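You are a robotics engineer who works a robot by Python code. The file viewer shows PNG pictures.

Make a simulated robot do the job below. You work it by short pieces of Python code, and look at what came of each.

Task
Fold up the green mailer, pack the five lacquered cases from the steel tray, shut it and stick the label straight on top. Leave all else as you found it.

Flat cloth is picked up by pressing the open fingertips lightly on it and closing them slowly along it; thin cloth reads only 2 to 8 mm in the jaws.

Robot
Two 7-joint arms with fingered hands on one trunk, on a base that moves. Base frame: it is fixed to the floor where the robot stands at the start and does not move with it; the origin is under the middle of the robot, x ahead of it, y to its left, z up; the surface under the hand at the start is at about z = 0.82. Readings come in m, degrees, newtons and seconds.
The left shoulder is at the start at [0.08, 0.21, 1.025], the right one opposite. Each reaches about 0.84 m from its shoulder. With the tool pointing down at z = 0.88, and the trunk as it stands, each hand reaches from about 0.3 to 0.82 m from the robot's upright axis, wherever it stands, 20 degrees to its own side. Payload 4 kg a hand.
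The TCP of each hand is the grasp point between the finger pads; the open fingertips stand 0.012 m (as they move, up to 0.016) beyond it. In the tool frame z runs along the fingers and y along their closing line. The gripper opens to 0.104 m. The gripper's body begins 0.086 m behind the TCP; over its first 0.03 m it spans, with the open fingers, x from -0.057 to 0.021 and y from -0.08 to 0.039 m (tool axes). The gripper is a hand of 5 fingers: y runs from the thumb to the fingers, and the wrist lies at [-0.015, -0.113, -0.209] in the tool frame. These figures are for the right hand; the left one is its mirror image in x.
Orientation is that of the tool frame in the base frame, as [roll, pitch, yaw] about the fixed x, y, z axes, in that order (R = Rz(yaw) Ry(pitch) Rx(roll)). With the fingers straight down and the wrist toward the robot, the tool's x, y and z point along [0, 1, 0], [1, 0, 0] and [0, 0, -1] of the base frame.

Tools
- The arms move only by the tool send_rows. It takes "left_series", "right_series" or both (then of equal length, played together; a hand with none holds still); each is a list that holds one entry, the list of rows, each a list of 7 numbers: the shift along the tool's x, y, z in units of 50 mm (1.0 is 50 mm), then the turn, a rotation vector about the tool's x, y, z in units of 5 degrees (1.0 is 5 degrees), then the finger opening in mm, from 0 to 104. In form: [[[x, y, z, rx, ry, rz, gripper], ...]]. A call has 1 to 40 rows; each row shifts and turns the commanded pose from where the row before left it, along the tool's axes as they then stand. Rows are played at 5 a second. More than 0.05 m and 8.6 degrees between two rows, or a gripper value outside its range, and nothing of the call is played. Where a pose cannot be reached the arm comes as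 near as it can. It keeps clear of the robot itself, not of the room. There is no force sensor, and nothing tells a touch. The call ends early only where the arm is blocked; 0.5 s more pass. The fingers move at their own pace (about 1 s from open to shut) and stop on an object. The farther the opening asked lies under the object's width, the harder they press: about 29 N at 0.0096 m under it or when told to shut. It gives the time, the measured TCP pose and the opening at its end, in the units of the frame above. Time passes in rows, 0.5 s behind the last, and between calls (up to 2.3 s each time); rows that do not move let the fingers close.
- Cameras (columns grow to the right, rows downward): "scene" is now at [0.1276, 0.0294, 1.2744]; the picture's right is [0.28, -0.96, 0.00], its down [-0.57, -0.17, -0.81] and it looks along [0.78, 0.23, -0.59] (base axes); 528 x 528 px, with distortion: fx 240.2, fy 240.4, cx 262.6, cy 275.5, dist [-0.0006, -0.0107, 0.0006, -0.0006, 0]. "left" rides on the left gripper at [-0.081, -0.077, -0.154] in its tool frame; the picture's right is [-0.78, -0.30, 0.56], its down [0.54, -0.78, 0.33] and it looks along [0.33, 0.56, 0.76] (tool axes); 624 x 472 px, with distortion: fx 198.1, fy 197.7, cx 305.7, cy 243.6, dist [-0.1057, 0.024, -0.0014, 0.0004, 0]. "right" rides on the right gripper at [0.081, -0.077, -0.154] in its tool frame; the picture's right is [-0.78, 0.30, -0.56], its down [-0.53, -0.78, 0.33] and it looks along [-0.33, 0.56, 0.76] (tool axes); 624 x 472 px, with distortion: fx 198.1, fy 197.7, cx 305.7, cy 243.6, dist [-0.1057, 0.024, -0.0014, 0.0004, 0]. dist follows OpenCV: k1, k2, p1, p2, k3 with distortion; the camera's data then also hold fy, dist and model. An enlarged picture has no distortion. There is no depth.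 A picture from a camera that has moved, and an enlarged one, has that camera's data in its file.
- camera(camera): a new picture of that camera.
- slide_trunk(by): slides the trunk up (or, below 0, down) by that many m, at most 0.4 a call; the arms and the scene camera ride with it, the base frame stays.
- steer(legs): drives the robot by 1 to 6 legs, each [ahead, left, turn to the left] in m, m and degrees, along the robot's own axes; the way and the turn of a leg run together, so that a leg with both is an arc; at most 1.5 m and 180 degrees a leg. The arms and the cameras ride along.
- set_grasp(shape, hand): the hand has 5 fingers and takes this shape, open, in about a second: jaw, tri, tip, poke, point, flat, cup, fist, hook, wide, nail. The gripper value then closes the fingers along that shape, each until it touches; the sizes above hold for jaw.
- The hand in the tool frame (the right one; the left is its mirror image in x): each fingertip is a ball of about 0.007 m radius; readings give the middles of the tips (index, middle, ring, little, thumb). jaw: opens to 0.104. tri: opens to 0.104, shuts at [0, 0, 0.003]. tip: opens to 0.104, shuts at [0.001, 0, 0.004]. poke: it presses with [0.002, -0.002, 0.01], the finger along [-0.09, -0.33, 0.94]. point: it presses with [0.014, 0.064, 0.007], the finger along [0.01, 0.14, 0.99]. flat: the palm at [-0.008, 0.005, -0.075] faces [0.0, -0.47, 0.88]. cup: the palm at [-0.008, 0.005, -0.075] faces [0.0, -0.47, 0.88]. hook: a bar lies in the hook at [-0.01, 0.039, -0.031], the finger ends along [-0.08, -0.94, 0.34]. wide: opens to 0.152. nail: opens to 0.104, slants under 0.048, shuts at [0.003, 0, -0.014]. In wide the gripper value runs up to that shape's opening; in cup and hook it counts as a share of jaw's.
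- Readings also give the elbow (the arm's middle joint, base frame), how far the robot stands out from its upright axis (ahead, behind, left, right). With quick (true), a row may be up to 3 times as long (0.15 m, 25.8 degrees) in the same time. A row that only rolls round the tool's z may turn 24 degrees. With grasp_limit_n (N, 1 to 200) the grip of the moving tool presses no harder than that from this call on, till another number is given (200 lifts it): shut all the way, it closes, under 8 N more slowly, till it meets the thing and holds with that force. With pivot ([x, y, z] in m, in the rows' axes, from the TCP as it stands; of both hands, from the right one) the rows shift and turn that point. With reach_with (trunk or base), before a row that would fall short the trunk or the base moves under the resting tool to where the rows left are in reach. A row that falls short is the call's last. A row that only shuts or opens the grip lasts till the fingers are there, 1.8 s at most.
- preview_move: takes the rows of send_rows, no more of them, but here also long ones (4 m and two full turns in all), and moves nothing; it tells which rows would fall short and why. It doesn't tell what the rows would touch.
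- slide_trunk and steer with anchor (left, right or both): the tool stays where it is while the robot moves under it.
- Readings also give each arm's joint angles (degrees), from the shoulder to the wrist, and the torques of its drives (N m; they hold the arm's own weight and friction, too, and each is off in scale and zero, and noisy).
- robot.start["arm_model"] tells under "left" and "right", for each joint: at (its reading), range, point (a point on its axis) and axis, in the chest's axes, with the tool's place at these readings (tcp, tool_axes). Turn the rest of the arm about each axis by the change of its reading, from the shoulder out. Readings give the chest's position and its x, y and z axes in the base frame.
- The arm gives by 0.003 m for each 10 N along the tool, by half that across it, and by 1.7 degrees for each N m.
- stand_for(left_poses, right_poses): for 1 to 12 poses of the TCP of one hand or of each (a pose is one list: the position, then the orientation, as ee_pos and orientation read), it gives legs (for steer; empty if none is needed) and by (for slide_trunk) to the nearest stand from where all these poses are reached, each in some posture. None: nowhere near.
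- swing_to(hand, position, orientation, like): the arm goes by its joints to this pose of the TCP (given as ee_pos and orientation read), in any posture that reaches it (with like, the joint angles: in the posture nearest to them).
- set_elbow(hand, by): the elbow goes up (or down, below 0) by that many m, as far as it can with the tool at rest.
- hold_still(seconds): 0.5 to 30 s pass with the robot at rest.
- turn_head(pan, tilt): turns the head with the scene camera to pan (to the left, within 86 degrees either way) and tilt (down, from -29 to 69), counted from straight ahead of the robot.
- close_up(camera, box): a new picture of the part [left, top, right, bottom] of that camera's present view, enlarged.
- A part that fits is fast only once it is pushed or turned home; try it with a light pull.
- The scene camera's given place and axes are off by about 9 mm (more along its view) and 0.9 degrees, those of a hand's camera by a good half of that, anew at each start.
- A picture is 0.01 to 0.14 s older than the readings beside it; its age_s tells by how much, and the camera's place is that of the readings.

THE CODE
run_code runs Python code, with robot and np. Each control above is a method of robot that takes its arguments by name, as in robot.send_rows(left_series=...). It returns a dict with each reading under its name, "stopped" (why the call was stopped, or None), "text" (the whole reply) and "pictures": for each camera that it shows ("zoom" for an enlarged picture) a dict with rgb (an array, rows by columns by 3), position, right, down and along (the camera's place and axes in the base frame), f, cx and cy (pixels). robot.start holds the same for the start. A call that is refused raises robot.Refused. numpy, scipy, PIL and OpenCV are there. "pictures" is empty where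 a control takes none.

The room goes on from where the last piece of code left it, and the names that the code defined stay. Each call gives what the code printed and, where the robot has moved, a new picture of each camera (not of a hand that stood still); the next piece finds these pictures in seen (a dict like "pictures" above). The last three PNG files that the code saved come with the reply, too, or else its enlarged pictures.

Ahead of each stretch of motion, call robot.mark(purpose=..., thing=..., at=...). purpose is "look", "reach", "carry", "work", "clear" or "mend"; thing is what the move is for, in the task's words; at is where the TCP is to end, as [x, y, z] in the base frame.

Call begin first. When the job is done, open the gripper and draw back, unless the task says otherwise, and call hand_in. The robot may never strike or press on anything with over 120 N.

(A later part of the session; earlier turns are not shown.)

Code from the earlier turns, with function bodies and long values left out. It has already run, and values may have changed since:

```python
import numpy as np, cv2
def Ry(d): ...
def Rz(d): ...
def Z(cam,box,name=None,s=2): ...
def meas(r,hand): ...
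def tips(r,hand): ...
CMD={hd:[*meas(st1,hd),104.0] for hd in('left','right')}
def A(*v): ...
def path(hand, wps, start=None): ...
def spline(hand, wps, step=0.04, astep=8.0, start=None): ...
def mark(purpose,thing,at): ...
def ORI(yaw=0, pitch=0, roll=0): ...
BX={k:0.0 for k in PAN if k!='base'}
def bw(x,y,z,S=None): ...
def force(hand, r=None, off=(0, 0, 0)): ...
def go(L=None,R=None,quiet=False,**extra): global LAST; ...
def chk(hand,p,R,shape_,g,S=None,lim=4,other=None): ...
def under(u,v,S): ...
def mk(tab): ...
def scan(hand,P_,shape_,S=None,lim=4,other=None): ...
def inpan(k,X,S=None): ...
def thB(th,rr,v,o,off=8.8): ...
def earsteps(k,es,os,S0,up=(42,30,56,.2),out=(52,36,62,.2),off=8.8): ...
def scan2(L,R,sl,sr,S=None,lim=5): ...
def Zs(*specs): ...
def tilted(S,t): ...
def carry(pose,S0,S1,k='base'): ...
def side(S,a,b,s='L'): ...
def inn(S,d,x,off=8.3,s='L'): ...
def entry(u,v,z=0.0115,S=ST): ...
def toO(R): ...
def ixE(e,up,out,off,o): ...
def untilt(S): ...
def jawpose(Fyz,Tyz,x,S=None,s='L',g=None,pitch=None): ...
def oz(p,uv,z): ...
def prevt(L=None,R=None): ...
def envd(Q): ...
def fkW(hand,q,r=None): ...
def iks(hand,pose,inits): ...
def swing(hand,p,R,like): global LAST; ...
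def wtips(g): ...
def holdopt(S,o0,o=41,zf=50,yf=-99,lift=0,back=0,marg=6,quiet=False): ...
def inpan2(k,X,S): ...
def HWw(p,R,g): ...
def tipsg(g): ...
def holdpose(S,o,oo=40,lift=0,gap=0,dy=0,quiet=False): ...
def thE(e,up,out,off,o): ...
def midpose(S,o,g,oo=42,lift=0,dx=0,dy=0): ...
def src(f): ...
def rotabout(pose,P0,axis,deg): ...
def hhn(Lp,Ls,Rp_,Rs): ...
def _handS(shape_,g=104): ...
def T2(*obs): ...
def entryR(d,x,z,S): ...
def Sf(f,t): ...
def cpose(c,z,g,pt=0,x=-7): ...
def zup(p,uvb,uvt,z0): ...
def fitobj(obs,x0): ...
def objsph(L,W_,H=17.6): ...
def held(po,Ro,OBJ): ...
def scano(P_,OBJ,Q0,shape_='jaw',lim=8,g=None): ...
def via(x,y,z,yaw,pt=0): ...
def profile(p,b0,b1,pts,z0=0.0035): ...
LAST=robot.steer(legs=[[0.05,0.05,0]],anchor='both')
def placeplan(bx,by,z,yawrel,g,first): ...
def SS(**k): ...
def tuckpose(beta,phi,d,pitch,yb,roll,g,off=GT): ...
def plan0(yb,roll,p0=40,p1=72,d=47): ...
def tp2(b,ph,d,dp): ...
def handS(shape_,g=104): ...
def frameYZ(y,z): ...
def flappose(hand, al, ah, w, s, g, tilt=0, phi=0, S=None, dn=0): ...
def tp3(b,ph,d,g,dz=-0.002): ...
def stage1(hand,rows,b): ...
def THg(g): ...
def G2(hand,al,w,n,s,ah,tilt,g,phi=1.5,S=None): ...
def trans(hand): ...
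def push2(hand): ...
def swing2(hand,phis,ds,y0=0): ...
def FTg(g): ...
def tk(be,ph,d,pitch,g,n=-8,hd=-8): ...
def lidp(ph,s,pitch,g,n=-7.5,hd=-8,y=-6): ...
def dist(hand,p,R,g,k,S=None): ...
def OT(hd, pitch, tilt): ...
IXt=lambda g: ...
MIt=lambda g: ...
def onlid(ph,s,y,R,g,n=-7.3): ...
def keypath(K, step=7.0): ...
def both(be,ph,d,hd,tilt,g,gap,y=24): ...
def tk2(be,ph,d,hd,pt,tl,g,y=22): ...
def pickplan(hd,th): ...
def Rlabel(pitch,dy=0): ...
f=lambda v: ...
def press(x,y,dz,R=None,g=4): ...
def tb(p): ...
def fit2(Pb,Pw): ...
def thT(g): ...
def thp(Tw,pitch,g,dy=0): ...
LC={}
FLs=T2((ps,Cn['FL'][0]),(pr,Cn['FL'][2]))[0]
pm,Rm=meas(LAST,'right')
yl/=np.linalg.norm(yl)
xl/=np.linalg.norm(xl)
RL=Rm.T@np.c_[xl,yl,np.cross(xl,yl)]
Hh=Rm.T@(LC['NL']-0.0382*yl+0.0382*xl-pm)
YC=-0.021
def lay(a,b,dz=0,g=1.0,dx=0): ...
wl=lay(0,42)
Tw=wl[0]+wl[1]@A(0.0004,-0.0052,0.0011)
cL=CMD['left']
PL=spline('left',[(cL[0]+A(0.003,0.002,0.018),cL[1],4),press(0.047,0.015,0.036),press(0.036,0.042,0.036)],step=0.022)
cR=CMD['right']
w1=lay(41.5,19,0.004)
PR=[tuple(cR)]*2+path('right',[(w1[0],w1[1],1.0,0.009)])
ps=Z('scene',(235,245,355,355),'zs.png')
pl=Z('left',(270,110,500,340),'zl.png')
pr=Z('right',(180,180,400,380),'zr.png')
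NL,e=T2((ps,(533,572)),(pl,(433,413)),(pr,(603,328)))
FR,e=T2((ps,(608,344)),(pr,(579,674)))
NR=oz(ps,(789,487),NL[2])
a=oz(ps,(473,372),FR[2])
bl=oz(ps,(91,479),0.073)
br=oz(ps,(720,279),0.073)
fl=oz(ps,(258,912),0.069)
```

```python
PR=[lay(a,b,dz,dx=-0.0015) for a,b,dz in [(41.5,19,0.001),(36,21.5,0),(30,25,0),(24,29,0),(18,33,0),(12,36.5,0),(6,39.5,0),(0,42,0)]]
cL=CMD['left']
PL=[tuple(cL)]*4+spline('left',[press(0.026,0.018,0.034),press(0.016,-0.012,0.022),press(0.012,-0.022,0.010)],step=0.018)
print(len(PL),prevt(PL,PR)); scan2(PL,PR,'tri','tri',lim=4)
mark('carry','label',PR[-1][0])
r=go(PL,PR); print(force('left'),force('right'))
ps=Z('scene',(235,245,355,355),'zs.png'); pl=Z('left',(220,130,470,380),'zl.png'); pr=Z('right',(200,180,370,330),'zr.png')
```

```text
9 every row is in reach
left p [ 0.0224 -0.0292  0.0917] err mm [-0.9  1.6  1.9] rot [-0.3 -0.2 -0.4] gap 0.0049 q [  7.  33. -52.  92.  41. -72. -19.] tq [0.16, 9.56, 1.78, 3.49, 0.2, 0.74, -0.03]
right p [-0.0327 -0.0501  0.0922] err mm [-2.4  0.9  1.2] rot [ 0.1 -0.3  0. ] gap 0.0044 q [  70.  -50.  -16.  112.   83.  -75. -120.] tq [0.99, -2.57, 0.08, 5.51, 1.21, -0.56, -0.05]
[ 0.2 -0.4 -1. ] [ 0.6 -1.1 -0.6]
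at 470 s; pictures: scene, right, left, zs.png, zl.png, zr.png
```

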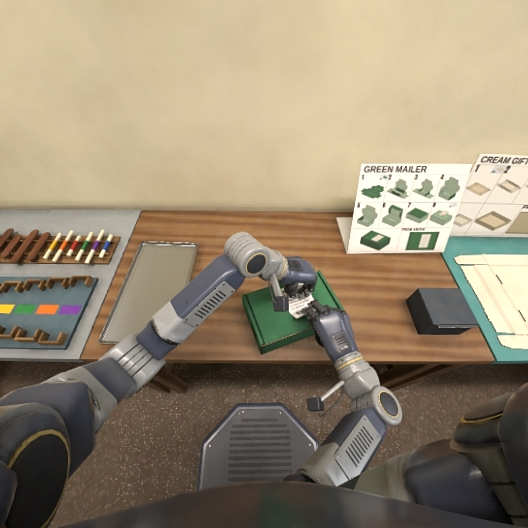

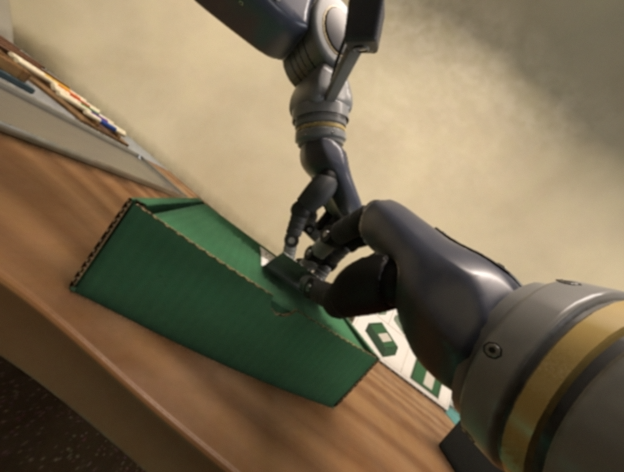

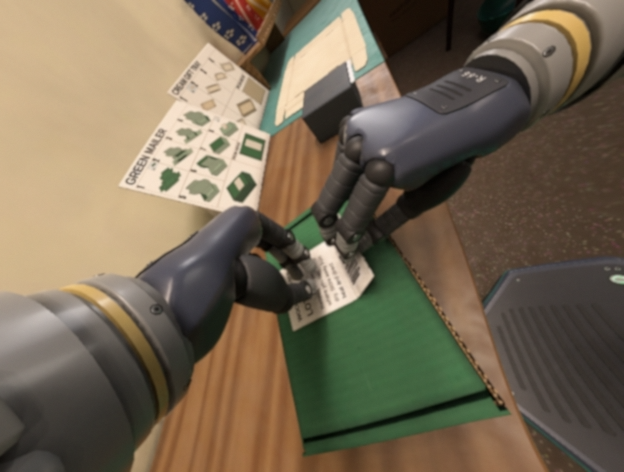

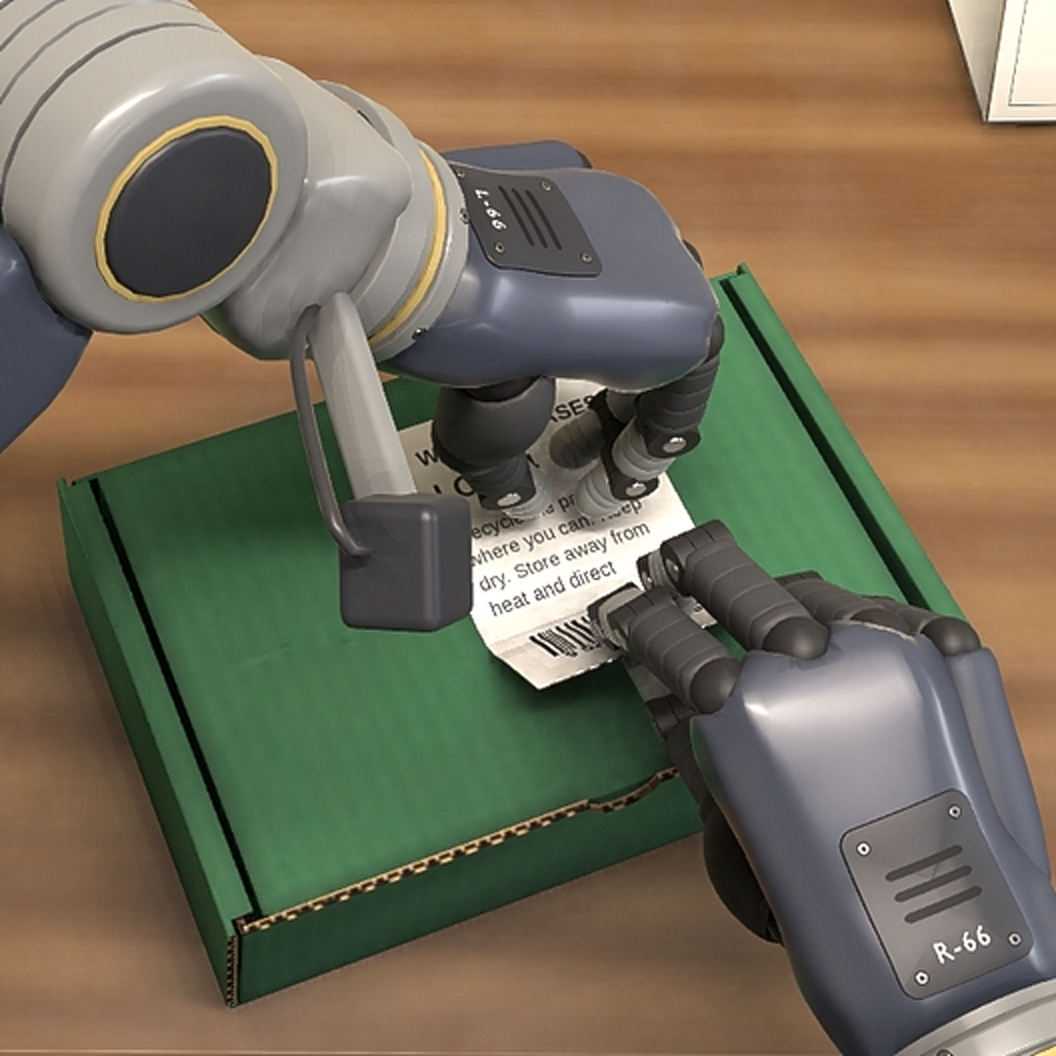

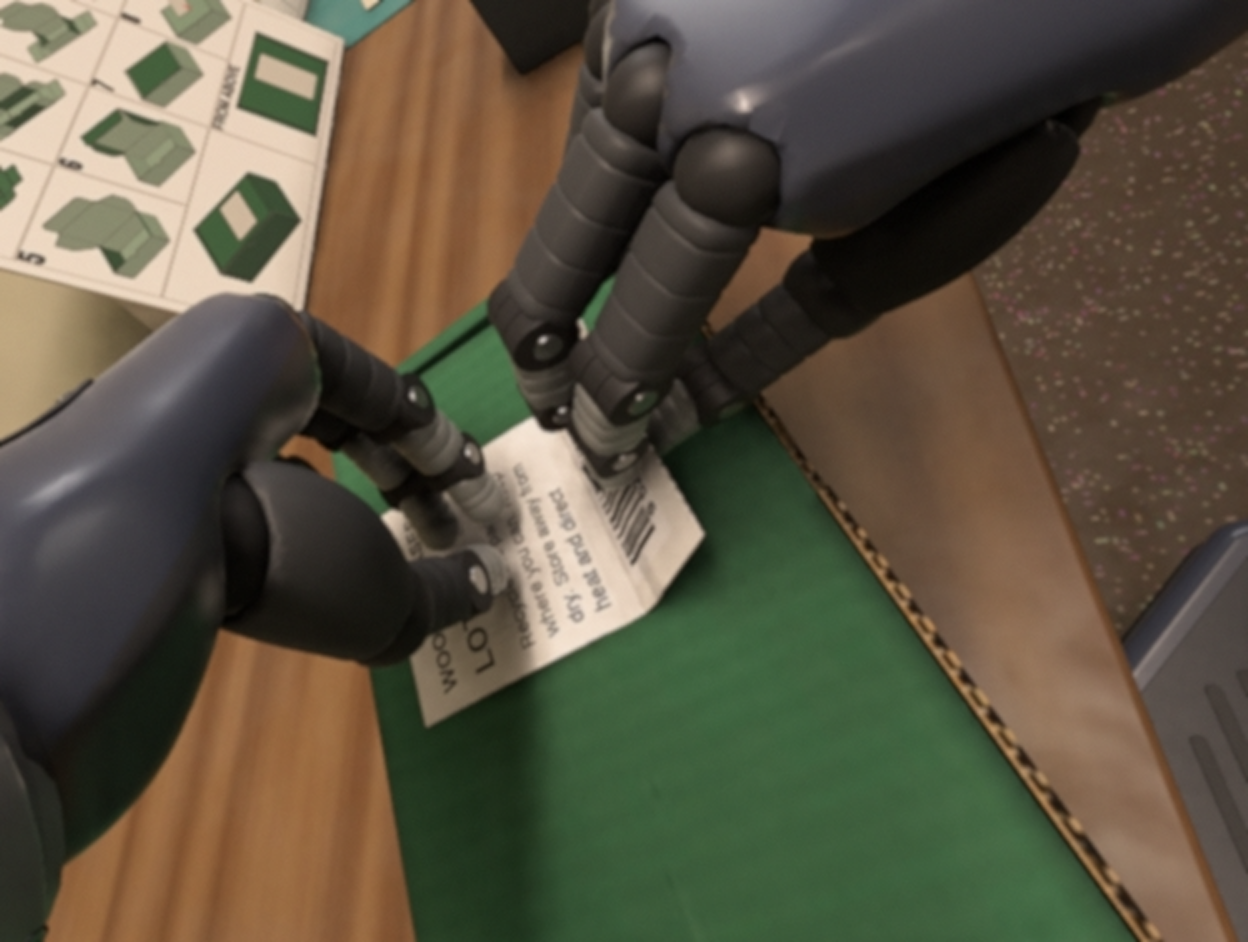

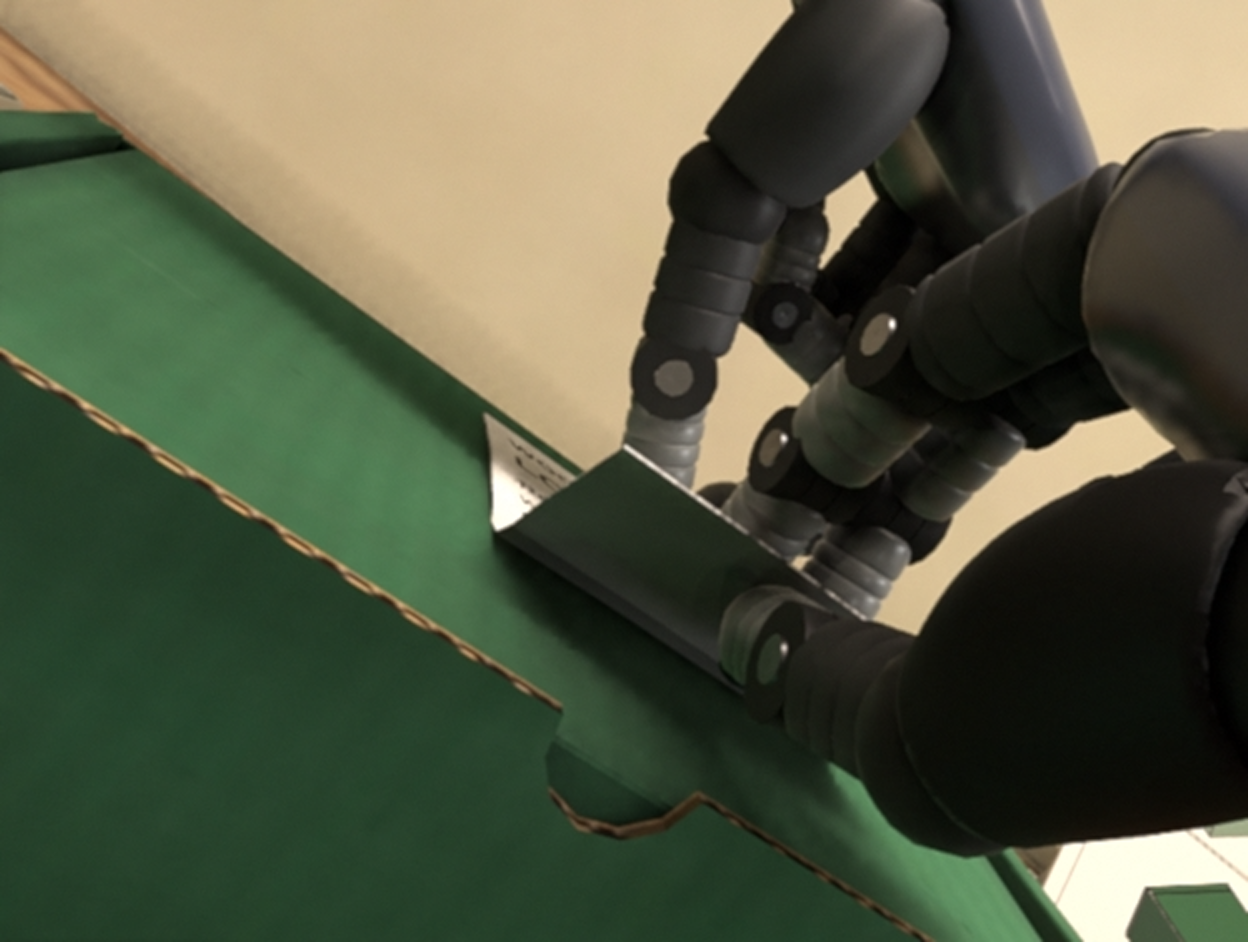

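```python
def lab3(obs):
    for k,o in obs.items():
        X,e=T2(*o); print(k,tb(X).round(1),e)
lab3({'FL':((pl,(426,727)),(pr,(484,412))),'HL':((ps,(489,647)),(pl,(650,611)),(pr,(495,531))),'NL':((ps,(539,690)),(pl,(705,536)),(pr,(626,447)))})
PL=[press(0.012,-0.022,dz) for dz in (0.006,0.003,0.0012,0.0005)]
mark('work','label',PL[-1][0])
r=go(PL); print(force('left'),force('right'),np.array([tb(p) for p in tips(LAST,'left')[[0,1,4]]]).round(1))
ps=Z('scene',(235,245,355,355),'zs.png'); pl=Z('left',(220,130,470,380),'zl.png'); pr=Z('right',(200,180,370,330),'zr.png')
```

```text
FL [53.6 18.4 72.9] [1.1 1.1]
HL [-22.7  17.4  71.5] [1.  1.1 1.4]
NL [-49.1  17.3  98. ] [0.4 0.5 0.8]
left p [ 0.0212 -0.0287  0.0857] err mm [-2.2  2.1  5.4] rot [-0.4 -0.4 -0.4] gap 0.0048 q [  7.  33. -53.  91.  41. -71. -20.] tq [-0.06, 8.03, 1.31, 2.54, 0.02, 0.56, -0.08]
[ 0.8 -1.4 -4.5] [ 0.3 -1.1 -0.7] [[  1.8 -27.5  82.4]
 [ 20.2 -28.3  82.6]
 [ 12.5  -9.2  82.3]]
at 471 s; pictures: scene, left, zs.png, zl.png, zr.png
```

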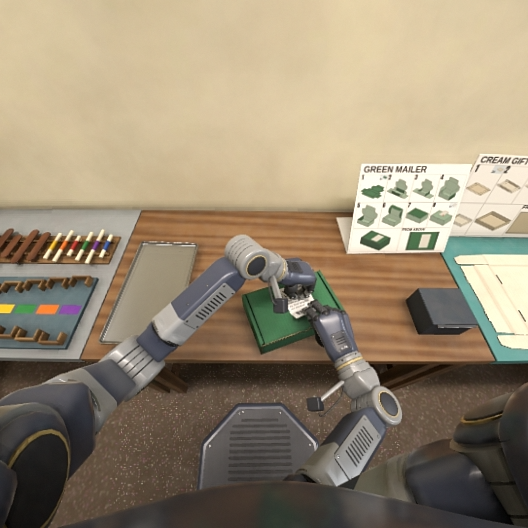

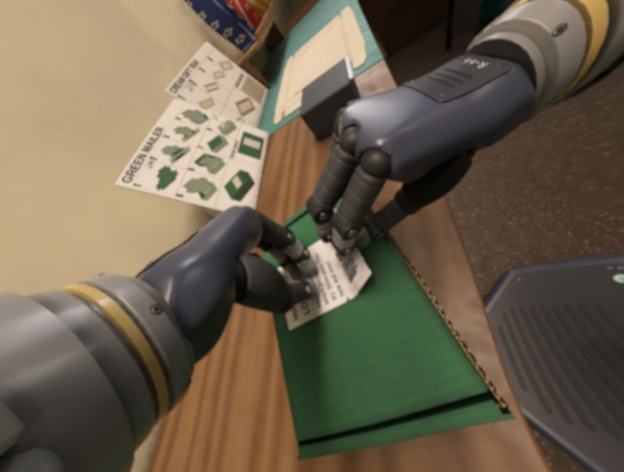

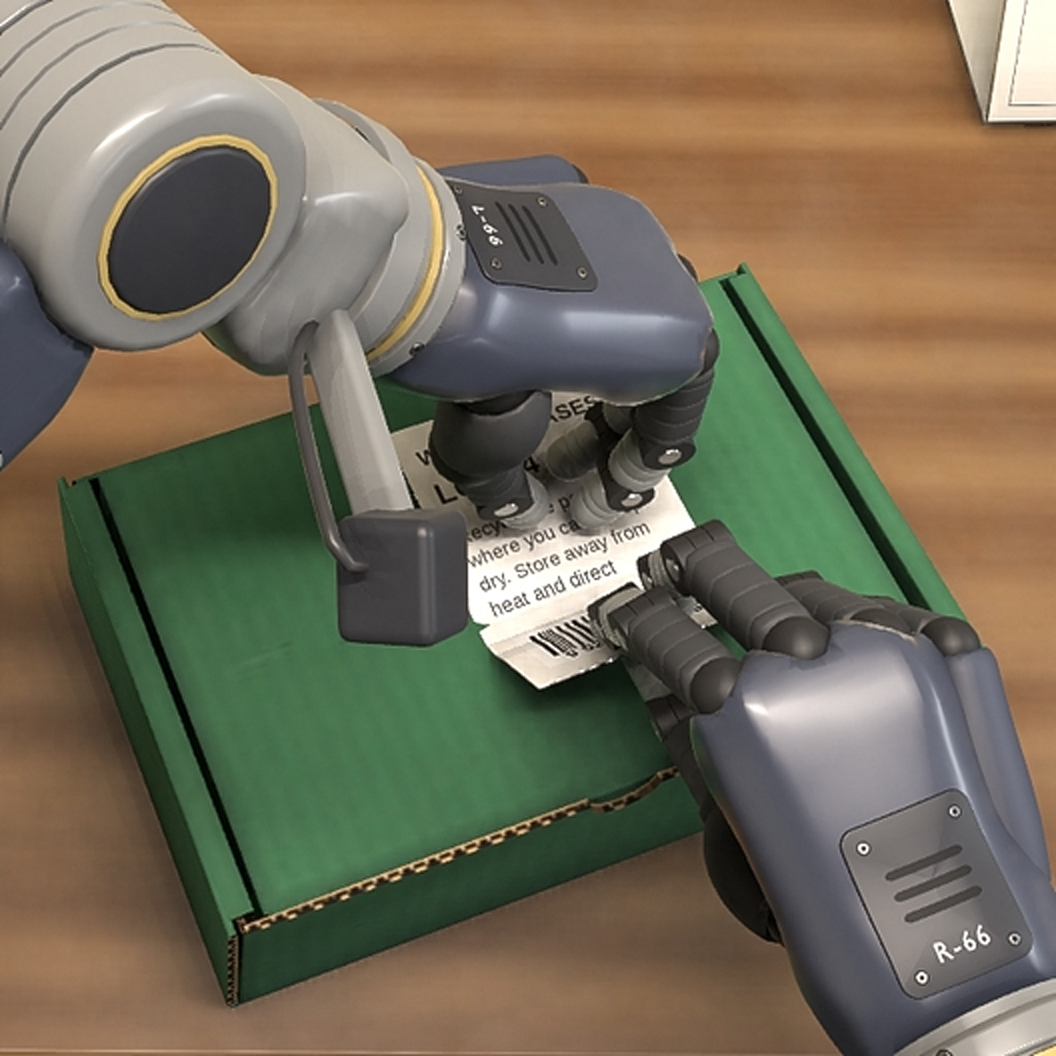

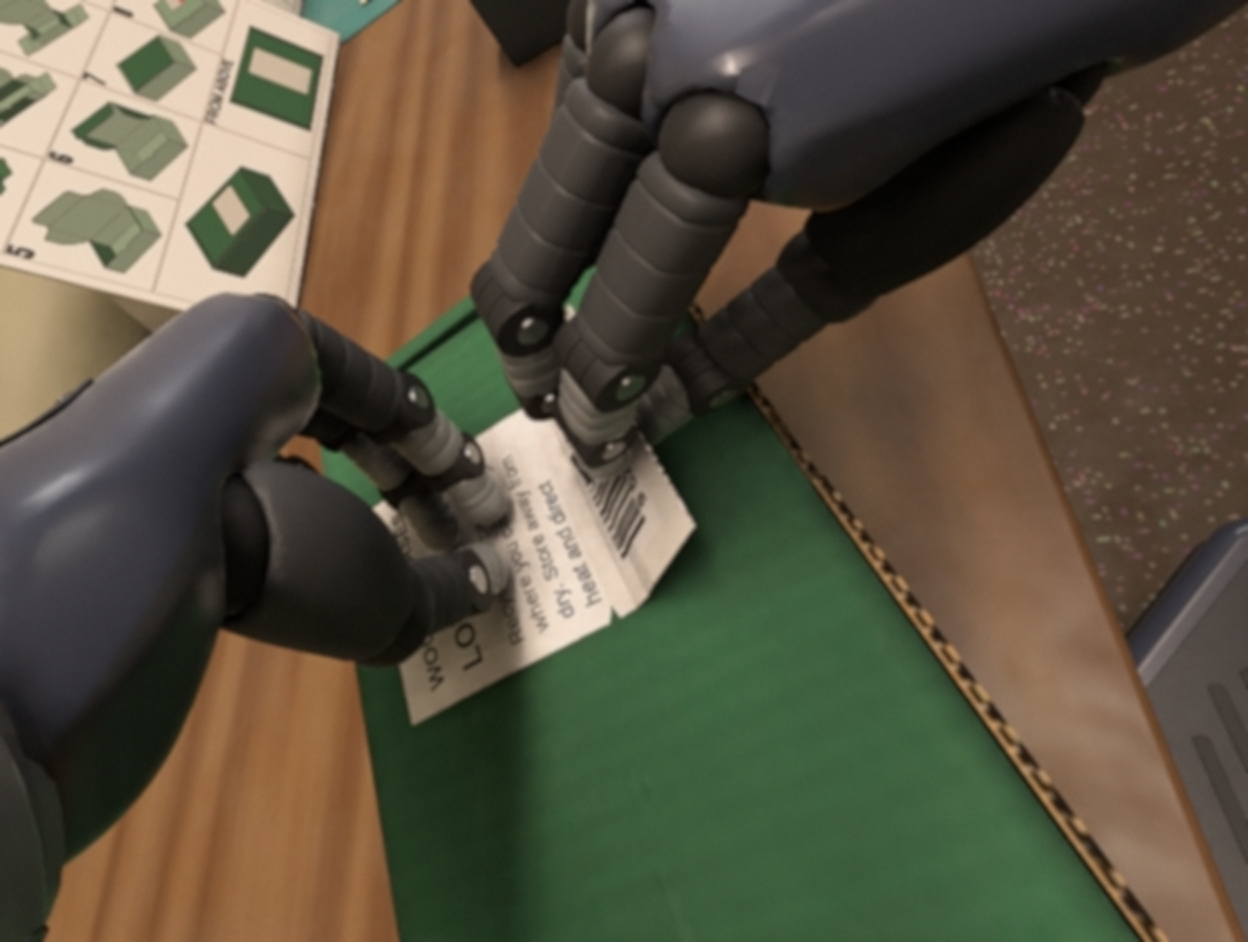

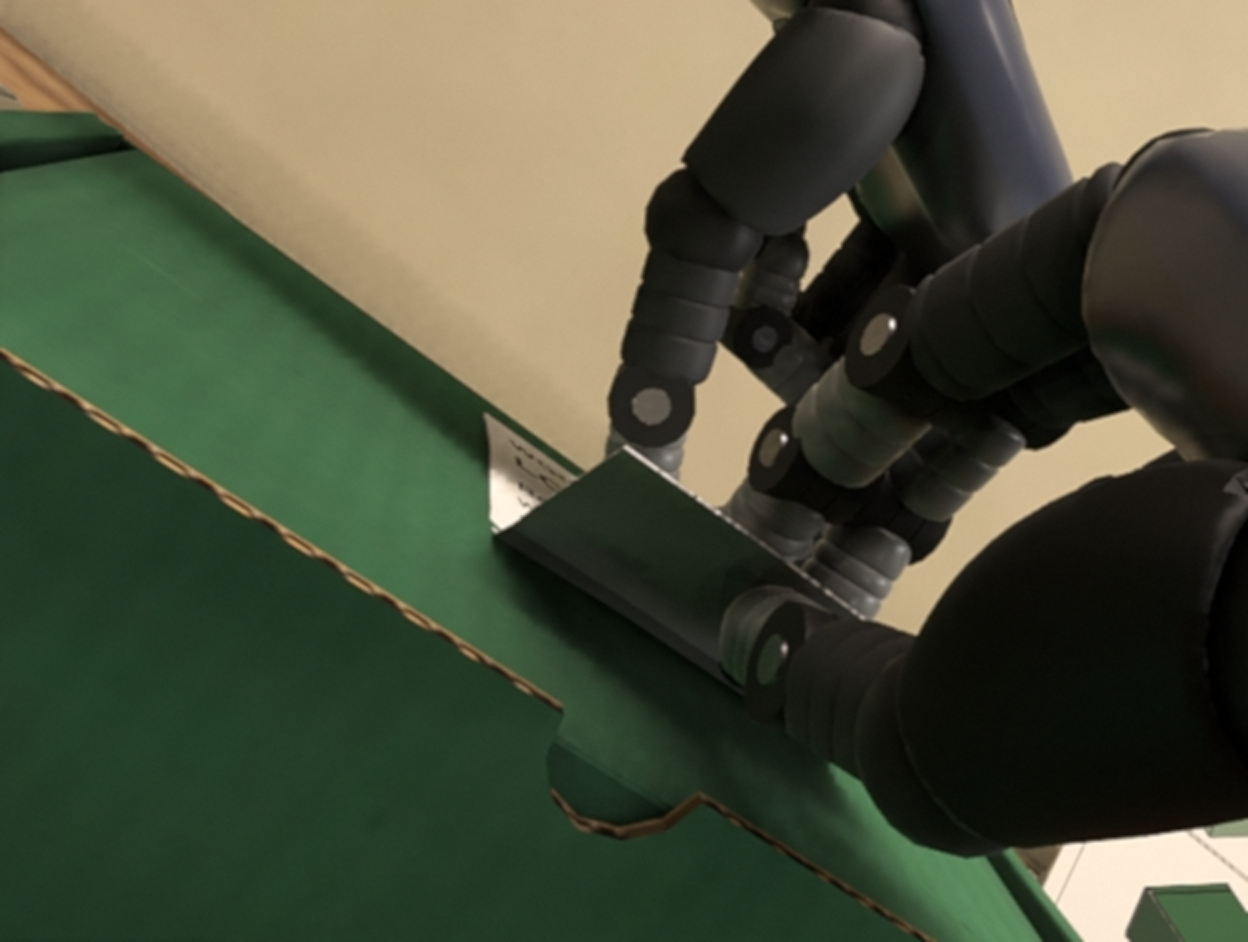

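```python
cR=CMD['right']; R52=cR[1]; Tc0=cR[0]+R52@A(0.0004,-0.005,0.0015)
ybox=Rz(BX['yaw'])@A(0,1,0)
def Cth(pt,b,slip=0):
    d=8.6-0.1222*((52-pt)+(45-b))-slip; s=38.2-d; b=np.radians(b)
    return A(-s*np.cos(b)-8.5*np.sin(b),0,s*np.sin(b)-8.5*np.cos(b))/1000
def roll(pt,b,g,slip=0,extra=(0,0,0)):
    R=Rz(BX['yaw'])@Ry(52-pt)@Rz(-BX['yaw'])@R52
    Tw=Tc0+Rz(BX['yaw'])@(Cth(pt,b,slip)-Cth(52,45)+A(*extra))
    return (Tw-R@thT(g),R,g)
PR=[roll(51,44,5),roll(48,42,12),roll(44,39,12),roll(40,37,12),roll(36,35,12,0.3),roll(32,33,12,0.6),roll(28,32,12,1)]
print(prevt(None,PR)); scan2(None,PR,'tri','tri',lim=6); print([tb(w[0]).round(1) for w in PR])
mark('clear','label',PR[-1][0])
r=go(None,PR); print(force('left'),force('right'),np.array([tb(p) for p in tips(LAST,'right')[[0,1,4]]]).round(1))
ps=Z('scene',(235,245,355,355),'zs.png'); pl=Z('left',(260,160,420,330),'zl.png'); pr=Z('right',(220,200,370,340),'zr.png')
```

```text
every row is in reach
0 L [ 0.021 -0.029  0.086]  | R [-0.028 -0.049  0.094]  | hh 22
1 L [ 0.021 -0.029  0.086]  | R [-0.027 -0.048  0.097]  | hh 18
2 L [ 0.021 -0.029  0.086]  | R [-0.027 -0.048  0.095]  | hh 18
3 L [ 0.021 -0.029  0.086]  | R [-0.027 -0.048  0.094] th:9-lid 6 | hh 17
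4 L [ 0.021 -0.029  0.086]  | R [-0.028 -0.048  0.093] th:9-lid 5 | hh 17
5 L [ 0.021 -0.029  0.086]  | R [-0.028 -0.048  0.092] th:9-lid 5 | hh 17
6 L [ 0.021 -0.029  0.086]  | R [-0.029 -0.048  0.091] th:9-lid 4 | hh 15
[array([-42.2, -21. ,  94.5]), array([-40. , -20.8,  97. ]), array([-40.6, -20.8,  95.4]), array([-40.9, -20.8,  94.2]), array([-41.4, -20.8,  93. ]), array([-42. , -20.8,  91.7]), array([-42.5, -20.8,  90.9])]
right p [-0.0305 -0.0482  0.0918] err mm [-1.7  0.3  0.9] rot [ 0.1 -0.1  0.1] gap 0.0101 q [ 74. -54. -32. 127.  41. -66. -95.] tq [0.23, -3.81, 0.1, 5.6, 1.17, -0.05, -0.03]
[ 1.3 -1.3 -3.8] [-0.3 -0.5  0.3] [[-33.4 -10.8  92.5]
 [-32.8 -28.5  94.6]
 [-51.7 -19.3  85.9]]
at 473 s; pictures: scene, right, zs.png, zl.png, zr.png
```

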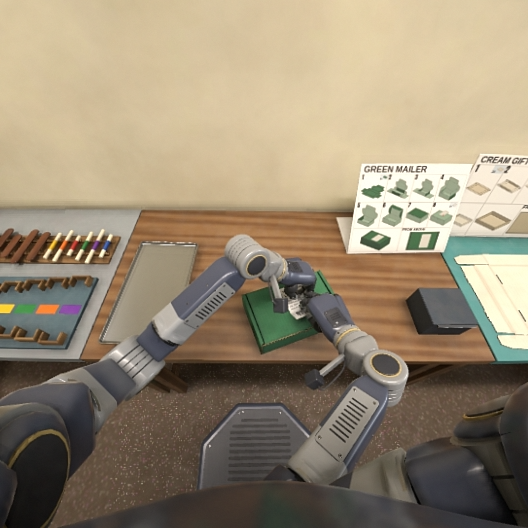

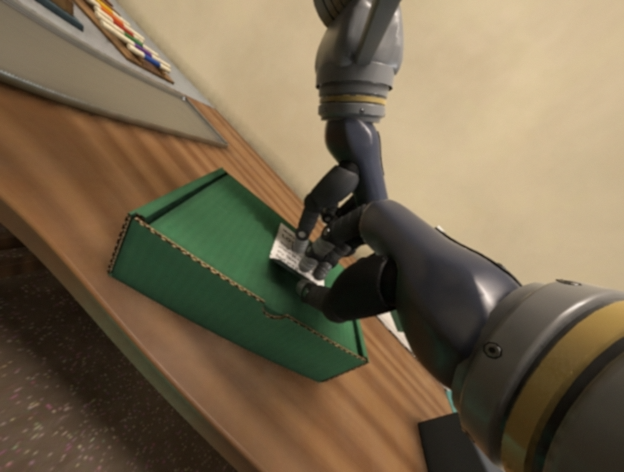

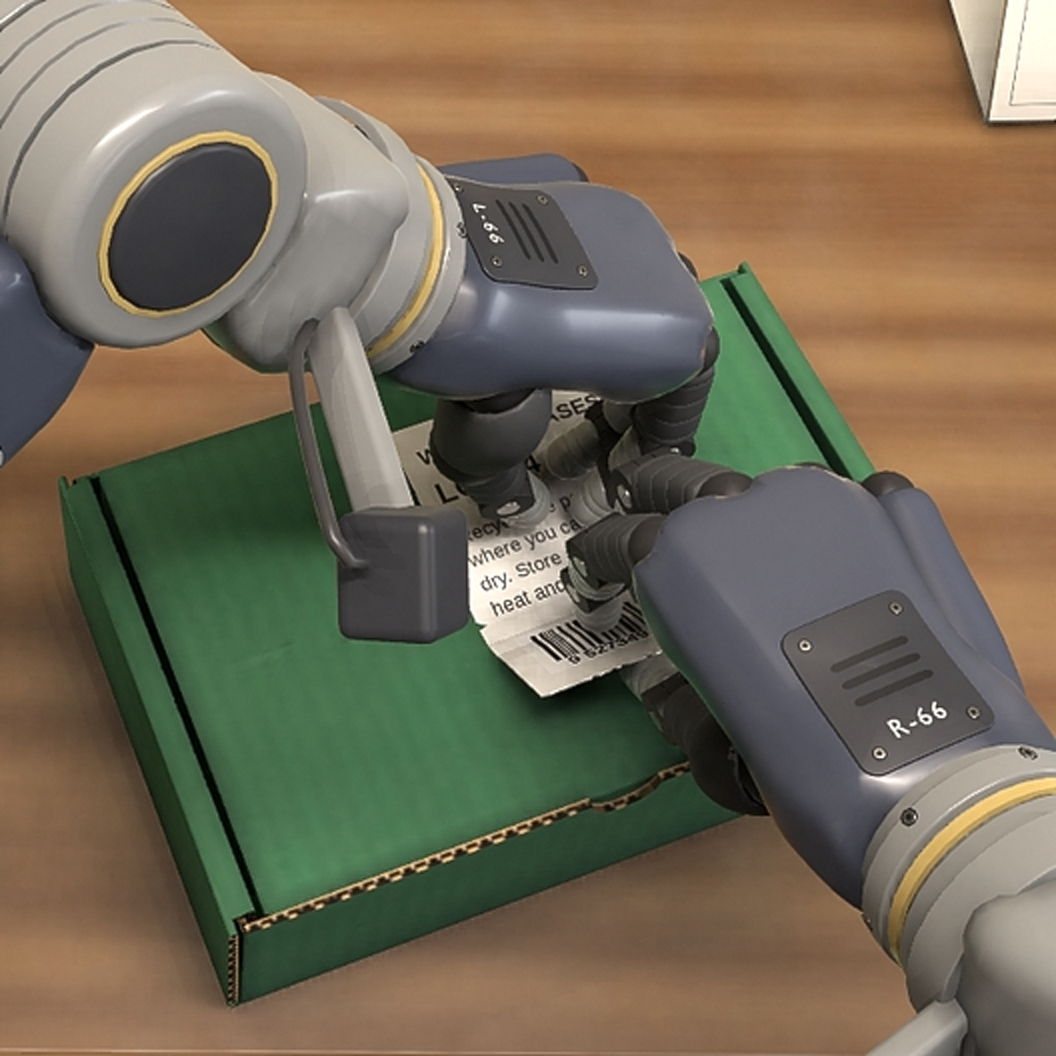

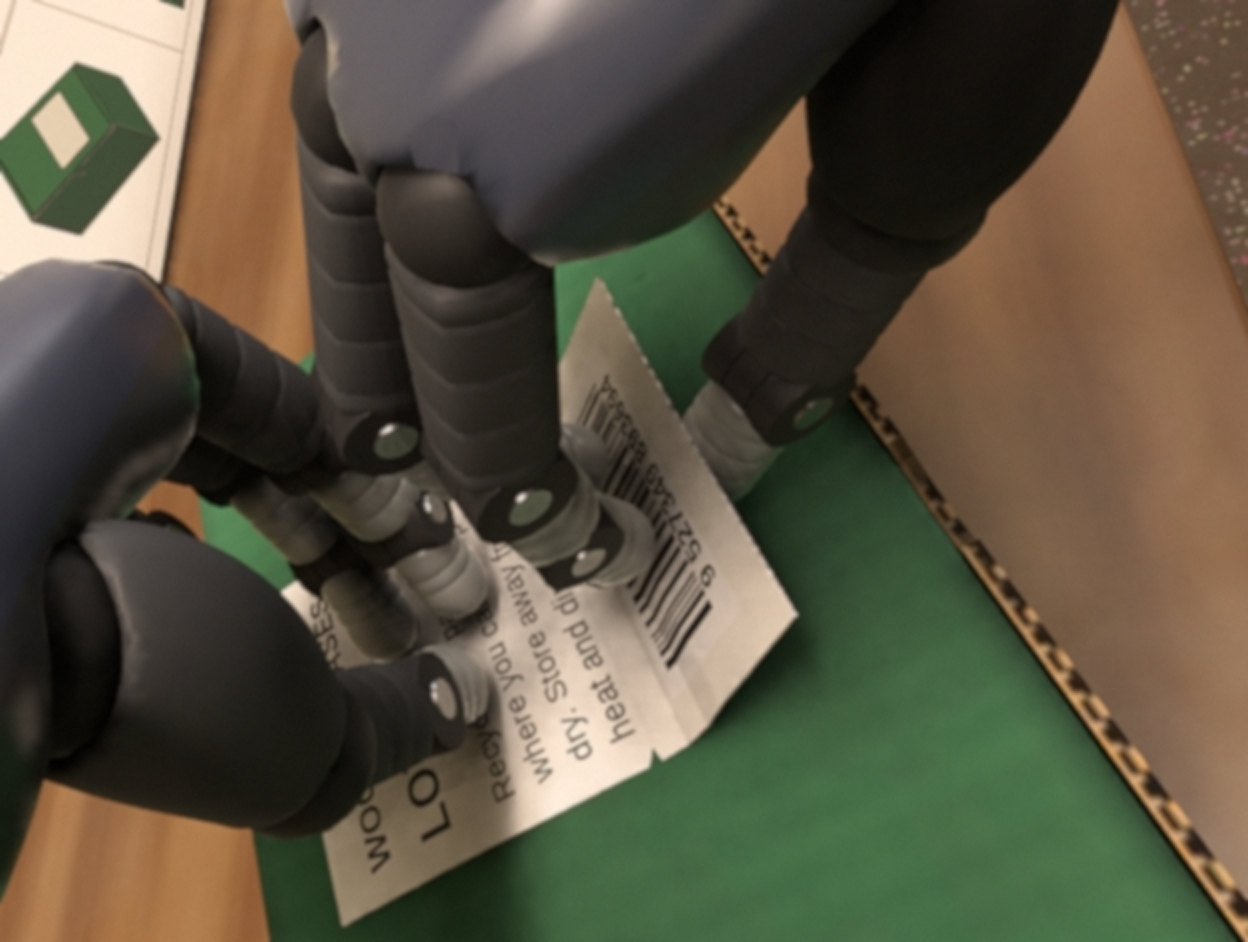

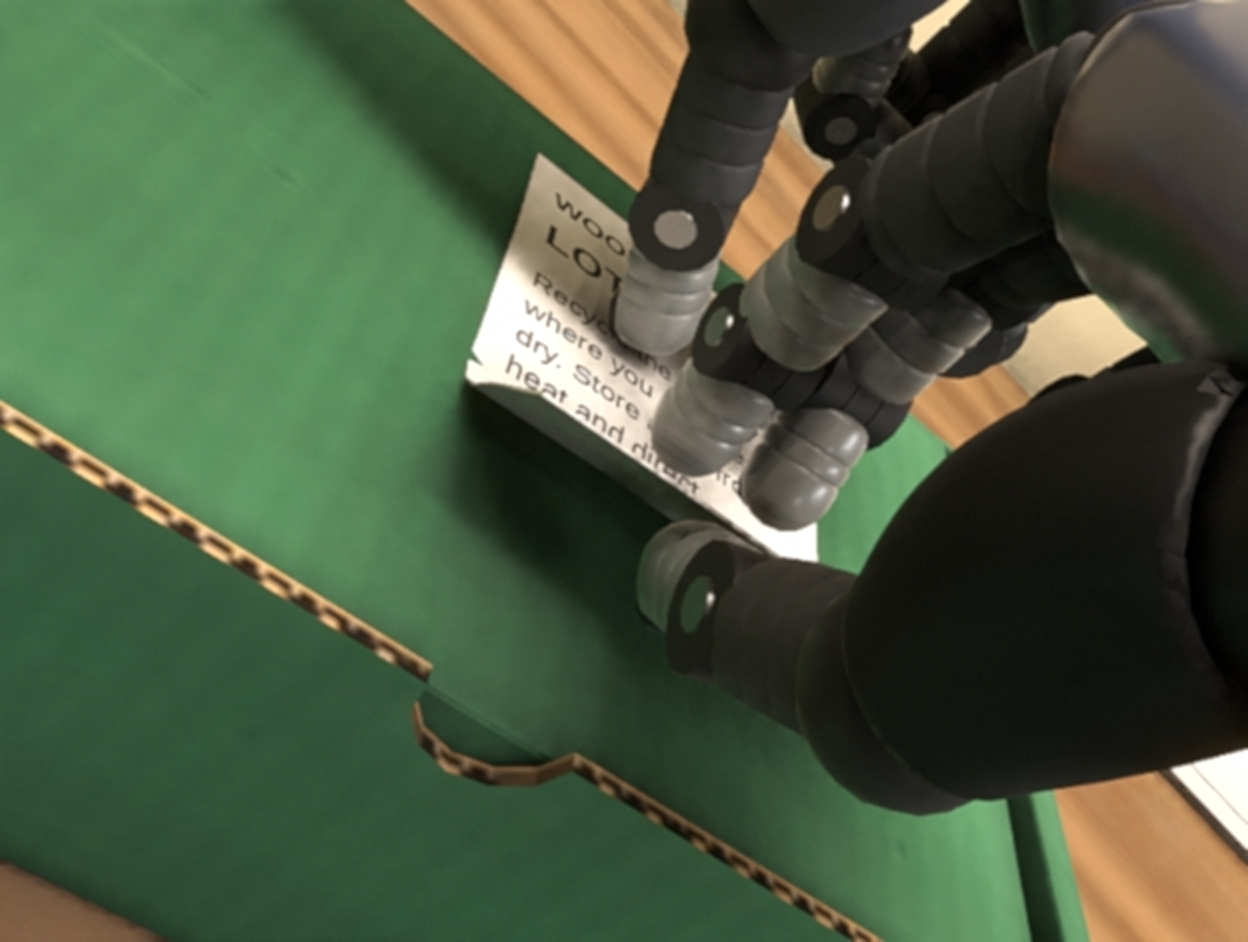

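```python
def depth(a,b,c):
    N=tb(T2((ps,a),(pl,b),(pr,c))[0]); H_=A(-22.7,17.4,71.5); t=(N-H_)[[0,2]]; L=np.linalg.norm(t); t/=L
    pm,Rm=meas(LAST,'right'); T=tb(pm+Rm@np.array(LAST['right_fingertips'][4])); d=(T-N)[[0,2]]
    print('NL',N.round(1),'len',L.round(1),'b',np.degrees(np.arctan2(t[1],-t[0])).round(1),'thumb',T.round(1),'depth',(-d@t).round(1),'below',(-(d@A(t[1],-t[0]))).round(1))
depth((542,697),(798,616),(535,393)); print(LAST['right_fingertips'][4])
lab3({'FL':((pl,(341,926)),(pr,(539,154)))})
for pt,b,sl in [(24,31,2),(20,30,3),(16,29,4),(14,28,6)]:
    w=roll(pt,b,12,sl); print(tb(w[0]).round(1),hhn((*meas(LAST,'left'),4),'tri',w,'tri'),chk('right',w[0],w[1],'tri',12,lim=8))
```

```text
NL [-51.6  17.5  95.7] len 37.7 b 39.9 thumb [-51.7 -19.3  85.9] depth 6.2 below 7.5
[0.0013, -0.0095, 0.0015]
FL [52.5 18.1 73.2] [0.1 0.1]
[-43.5 -20.8  90.3] 14 Lth:3 Rf0:3 th:9-lid 5
[-44.6 -20.8  89.7] 12 Lth:3 Rf0:3 th:9-lid 5
[-45.7 -20.8  88.9] 10 Lth:3 Rf0:3 th:9-lid 5
[-47.8 -20.8  88.9] 11 Lth:3 Rf0:3 th:9-lid 6
at 473 s; pictures: none, as the robot has not moved
```

```python
PR=[roll(25,32,12,1,(-0.0012,0,-0.0006)),roll(22,32,12,1,(-0.0025,0,-0.0012)),roll(19,32,12,1,(-0.0038,0,-0.0018)),roll(16,32,12,1,(-0.0052,0,-0.0026))]
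print(prevt(None,PR)); scan2(None,PR,'tri','tri',lim=6); print([tb(w[0]).round(1) for w in PR])
r=go(None,PR); print(force('left'),force('right'),np.array([tb(p) for p in tips(LAST,'right')[[0,1,4]]]).round(1),LAST['right_fingertips'][4])
ps=Z('scene',(235,245,355,355),'zs.png'); pl=Z('left',(260,160,420,330),'zl.png'); pr=Z('right',(220,200,370,340),'zr.png')
```

```text
every row is in reach
0 L [ 0.021 -0.028  0.086]  | R [-0.03  -0.049  0.09 ] th:9-lid 4 | hh 14
1 L [ 0.021 -0.028  0.086]  | R [-0.031 -0.049  0.089] th:9-lid 4 | hh 13
2 L [ 0.021 -0.028  0.086]  | R [-0.032 -0.05   0.088] th:9-lid 3 | hh 12
3 L [ 0.021 -0.028  0.086]  | R [-0.033 -0.05   0.087] th:9-lid 3 | hh 12
[array([-43.5, -20.8,  89.9]), array([-44.8, -20.8,  88.9]), array([-46. , -20.8,  87.8]), array([-47.4, -20.8,  86.5])]
right p [-0.0359 -0.0491  0.0863] err mm [-2.4  1.  -0.2] rot [0.2 0.1 0.2] gap 0.0135 q [ 76. -52. -45. 130.  17. -68. -79.] tq [0.54, -3.35, -0.43, 5.17, 1.09, 0.14, -0.06]
[ 1.2 -0.9 -4.8] [1.1 0.1 0.2] [[-36.1 -11.1  85.3]
 [-35.6 -27.3  86.1]
 [-62.4 -19.4  81.1]] [0.0005, -0.0139, 0.0014]
at 474 s; pictures: scene, right, zs.png, zl.png, zr.png
```

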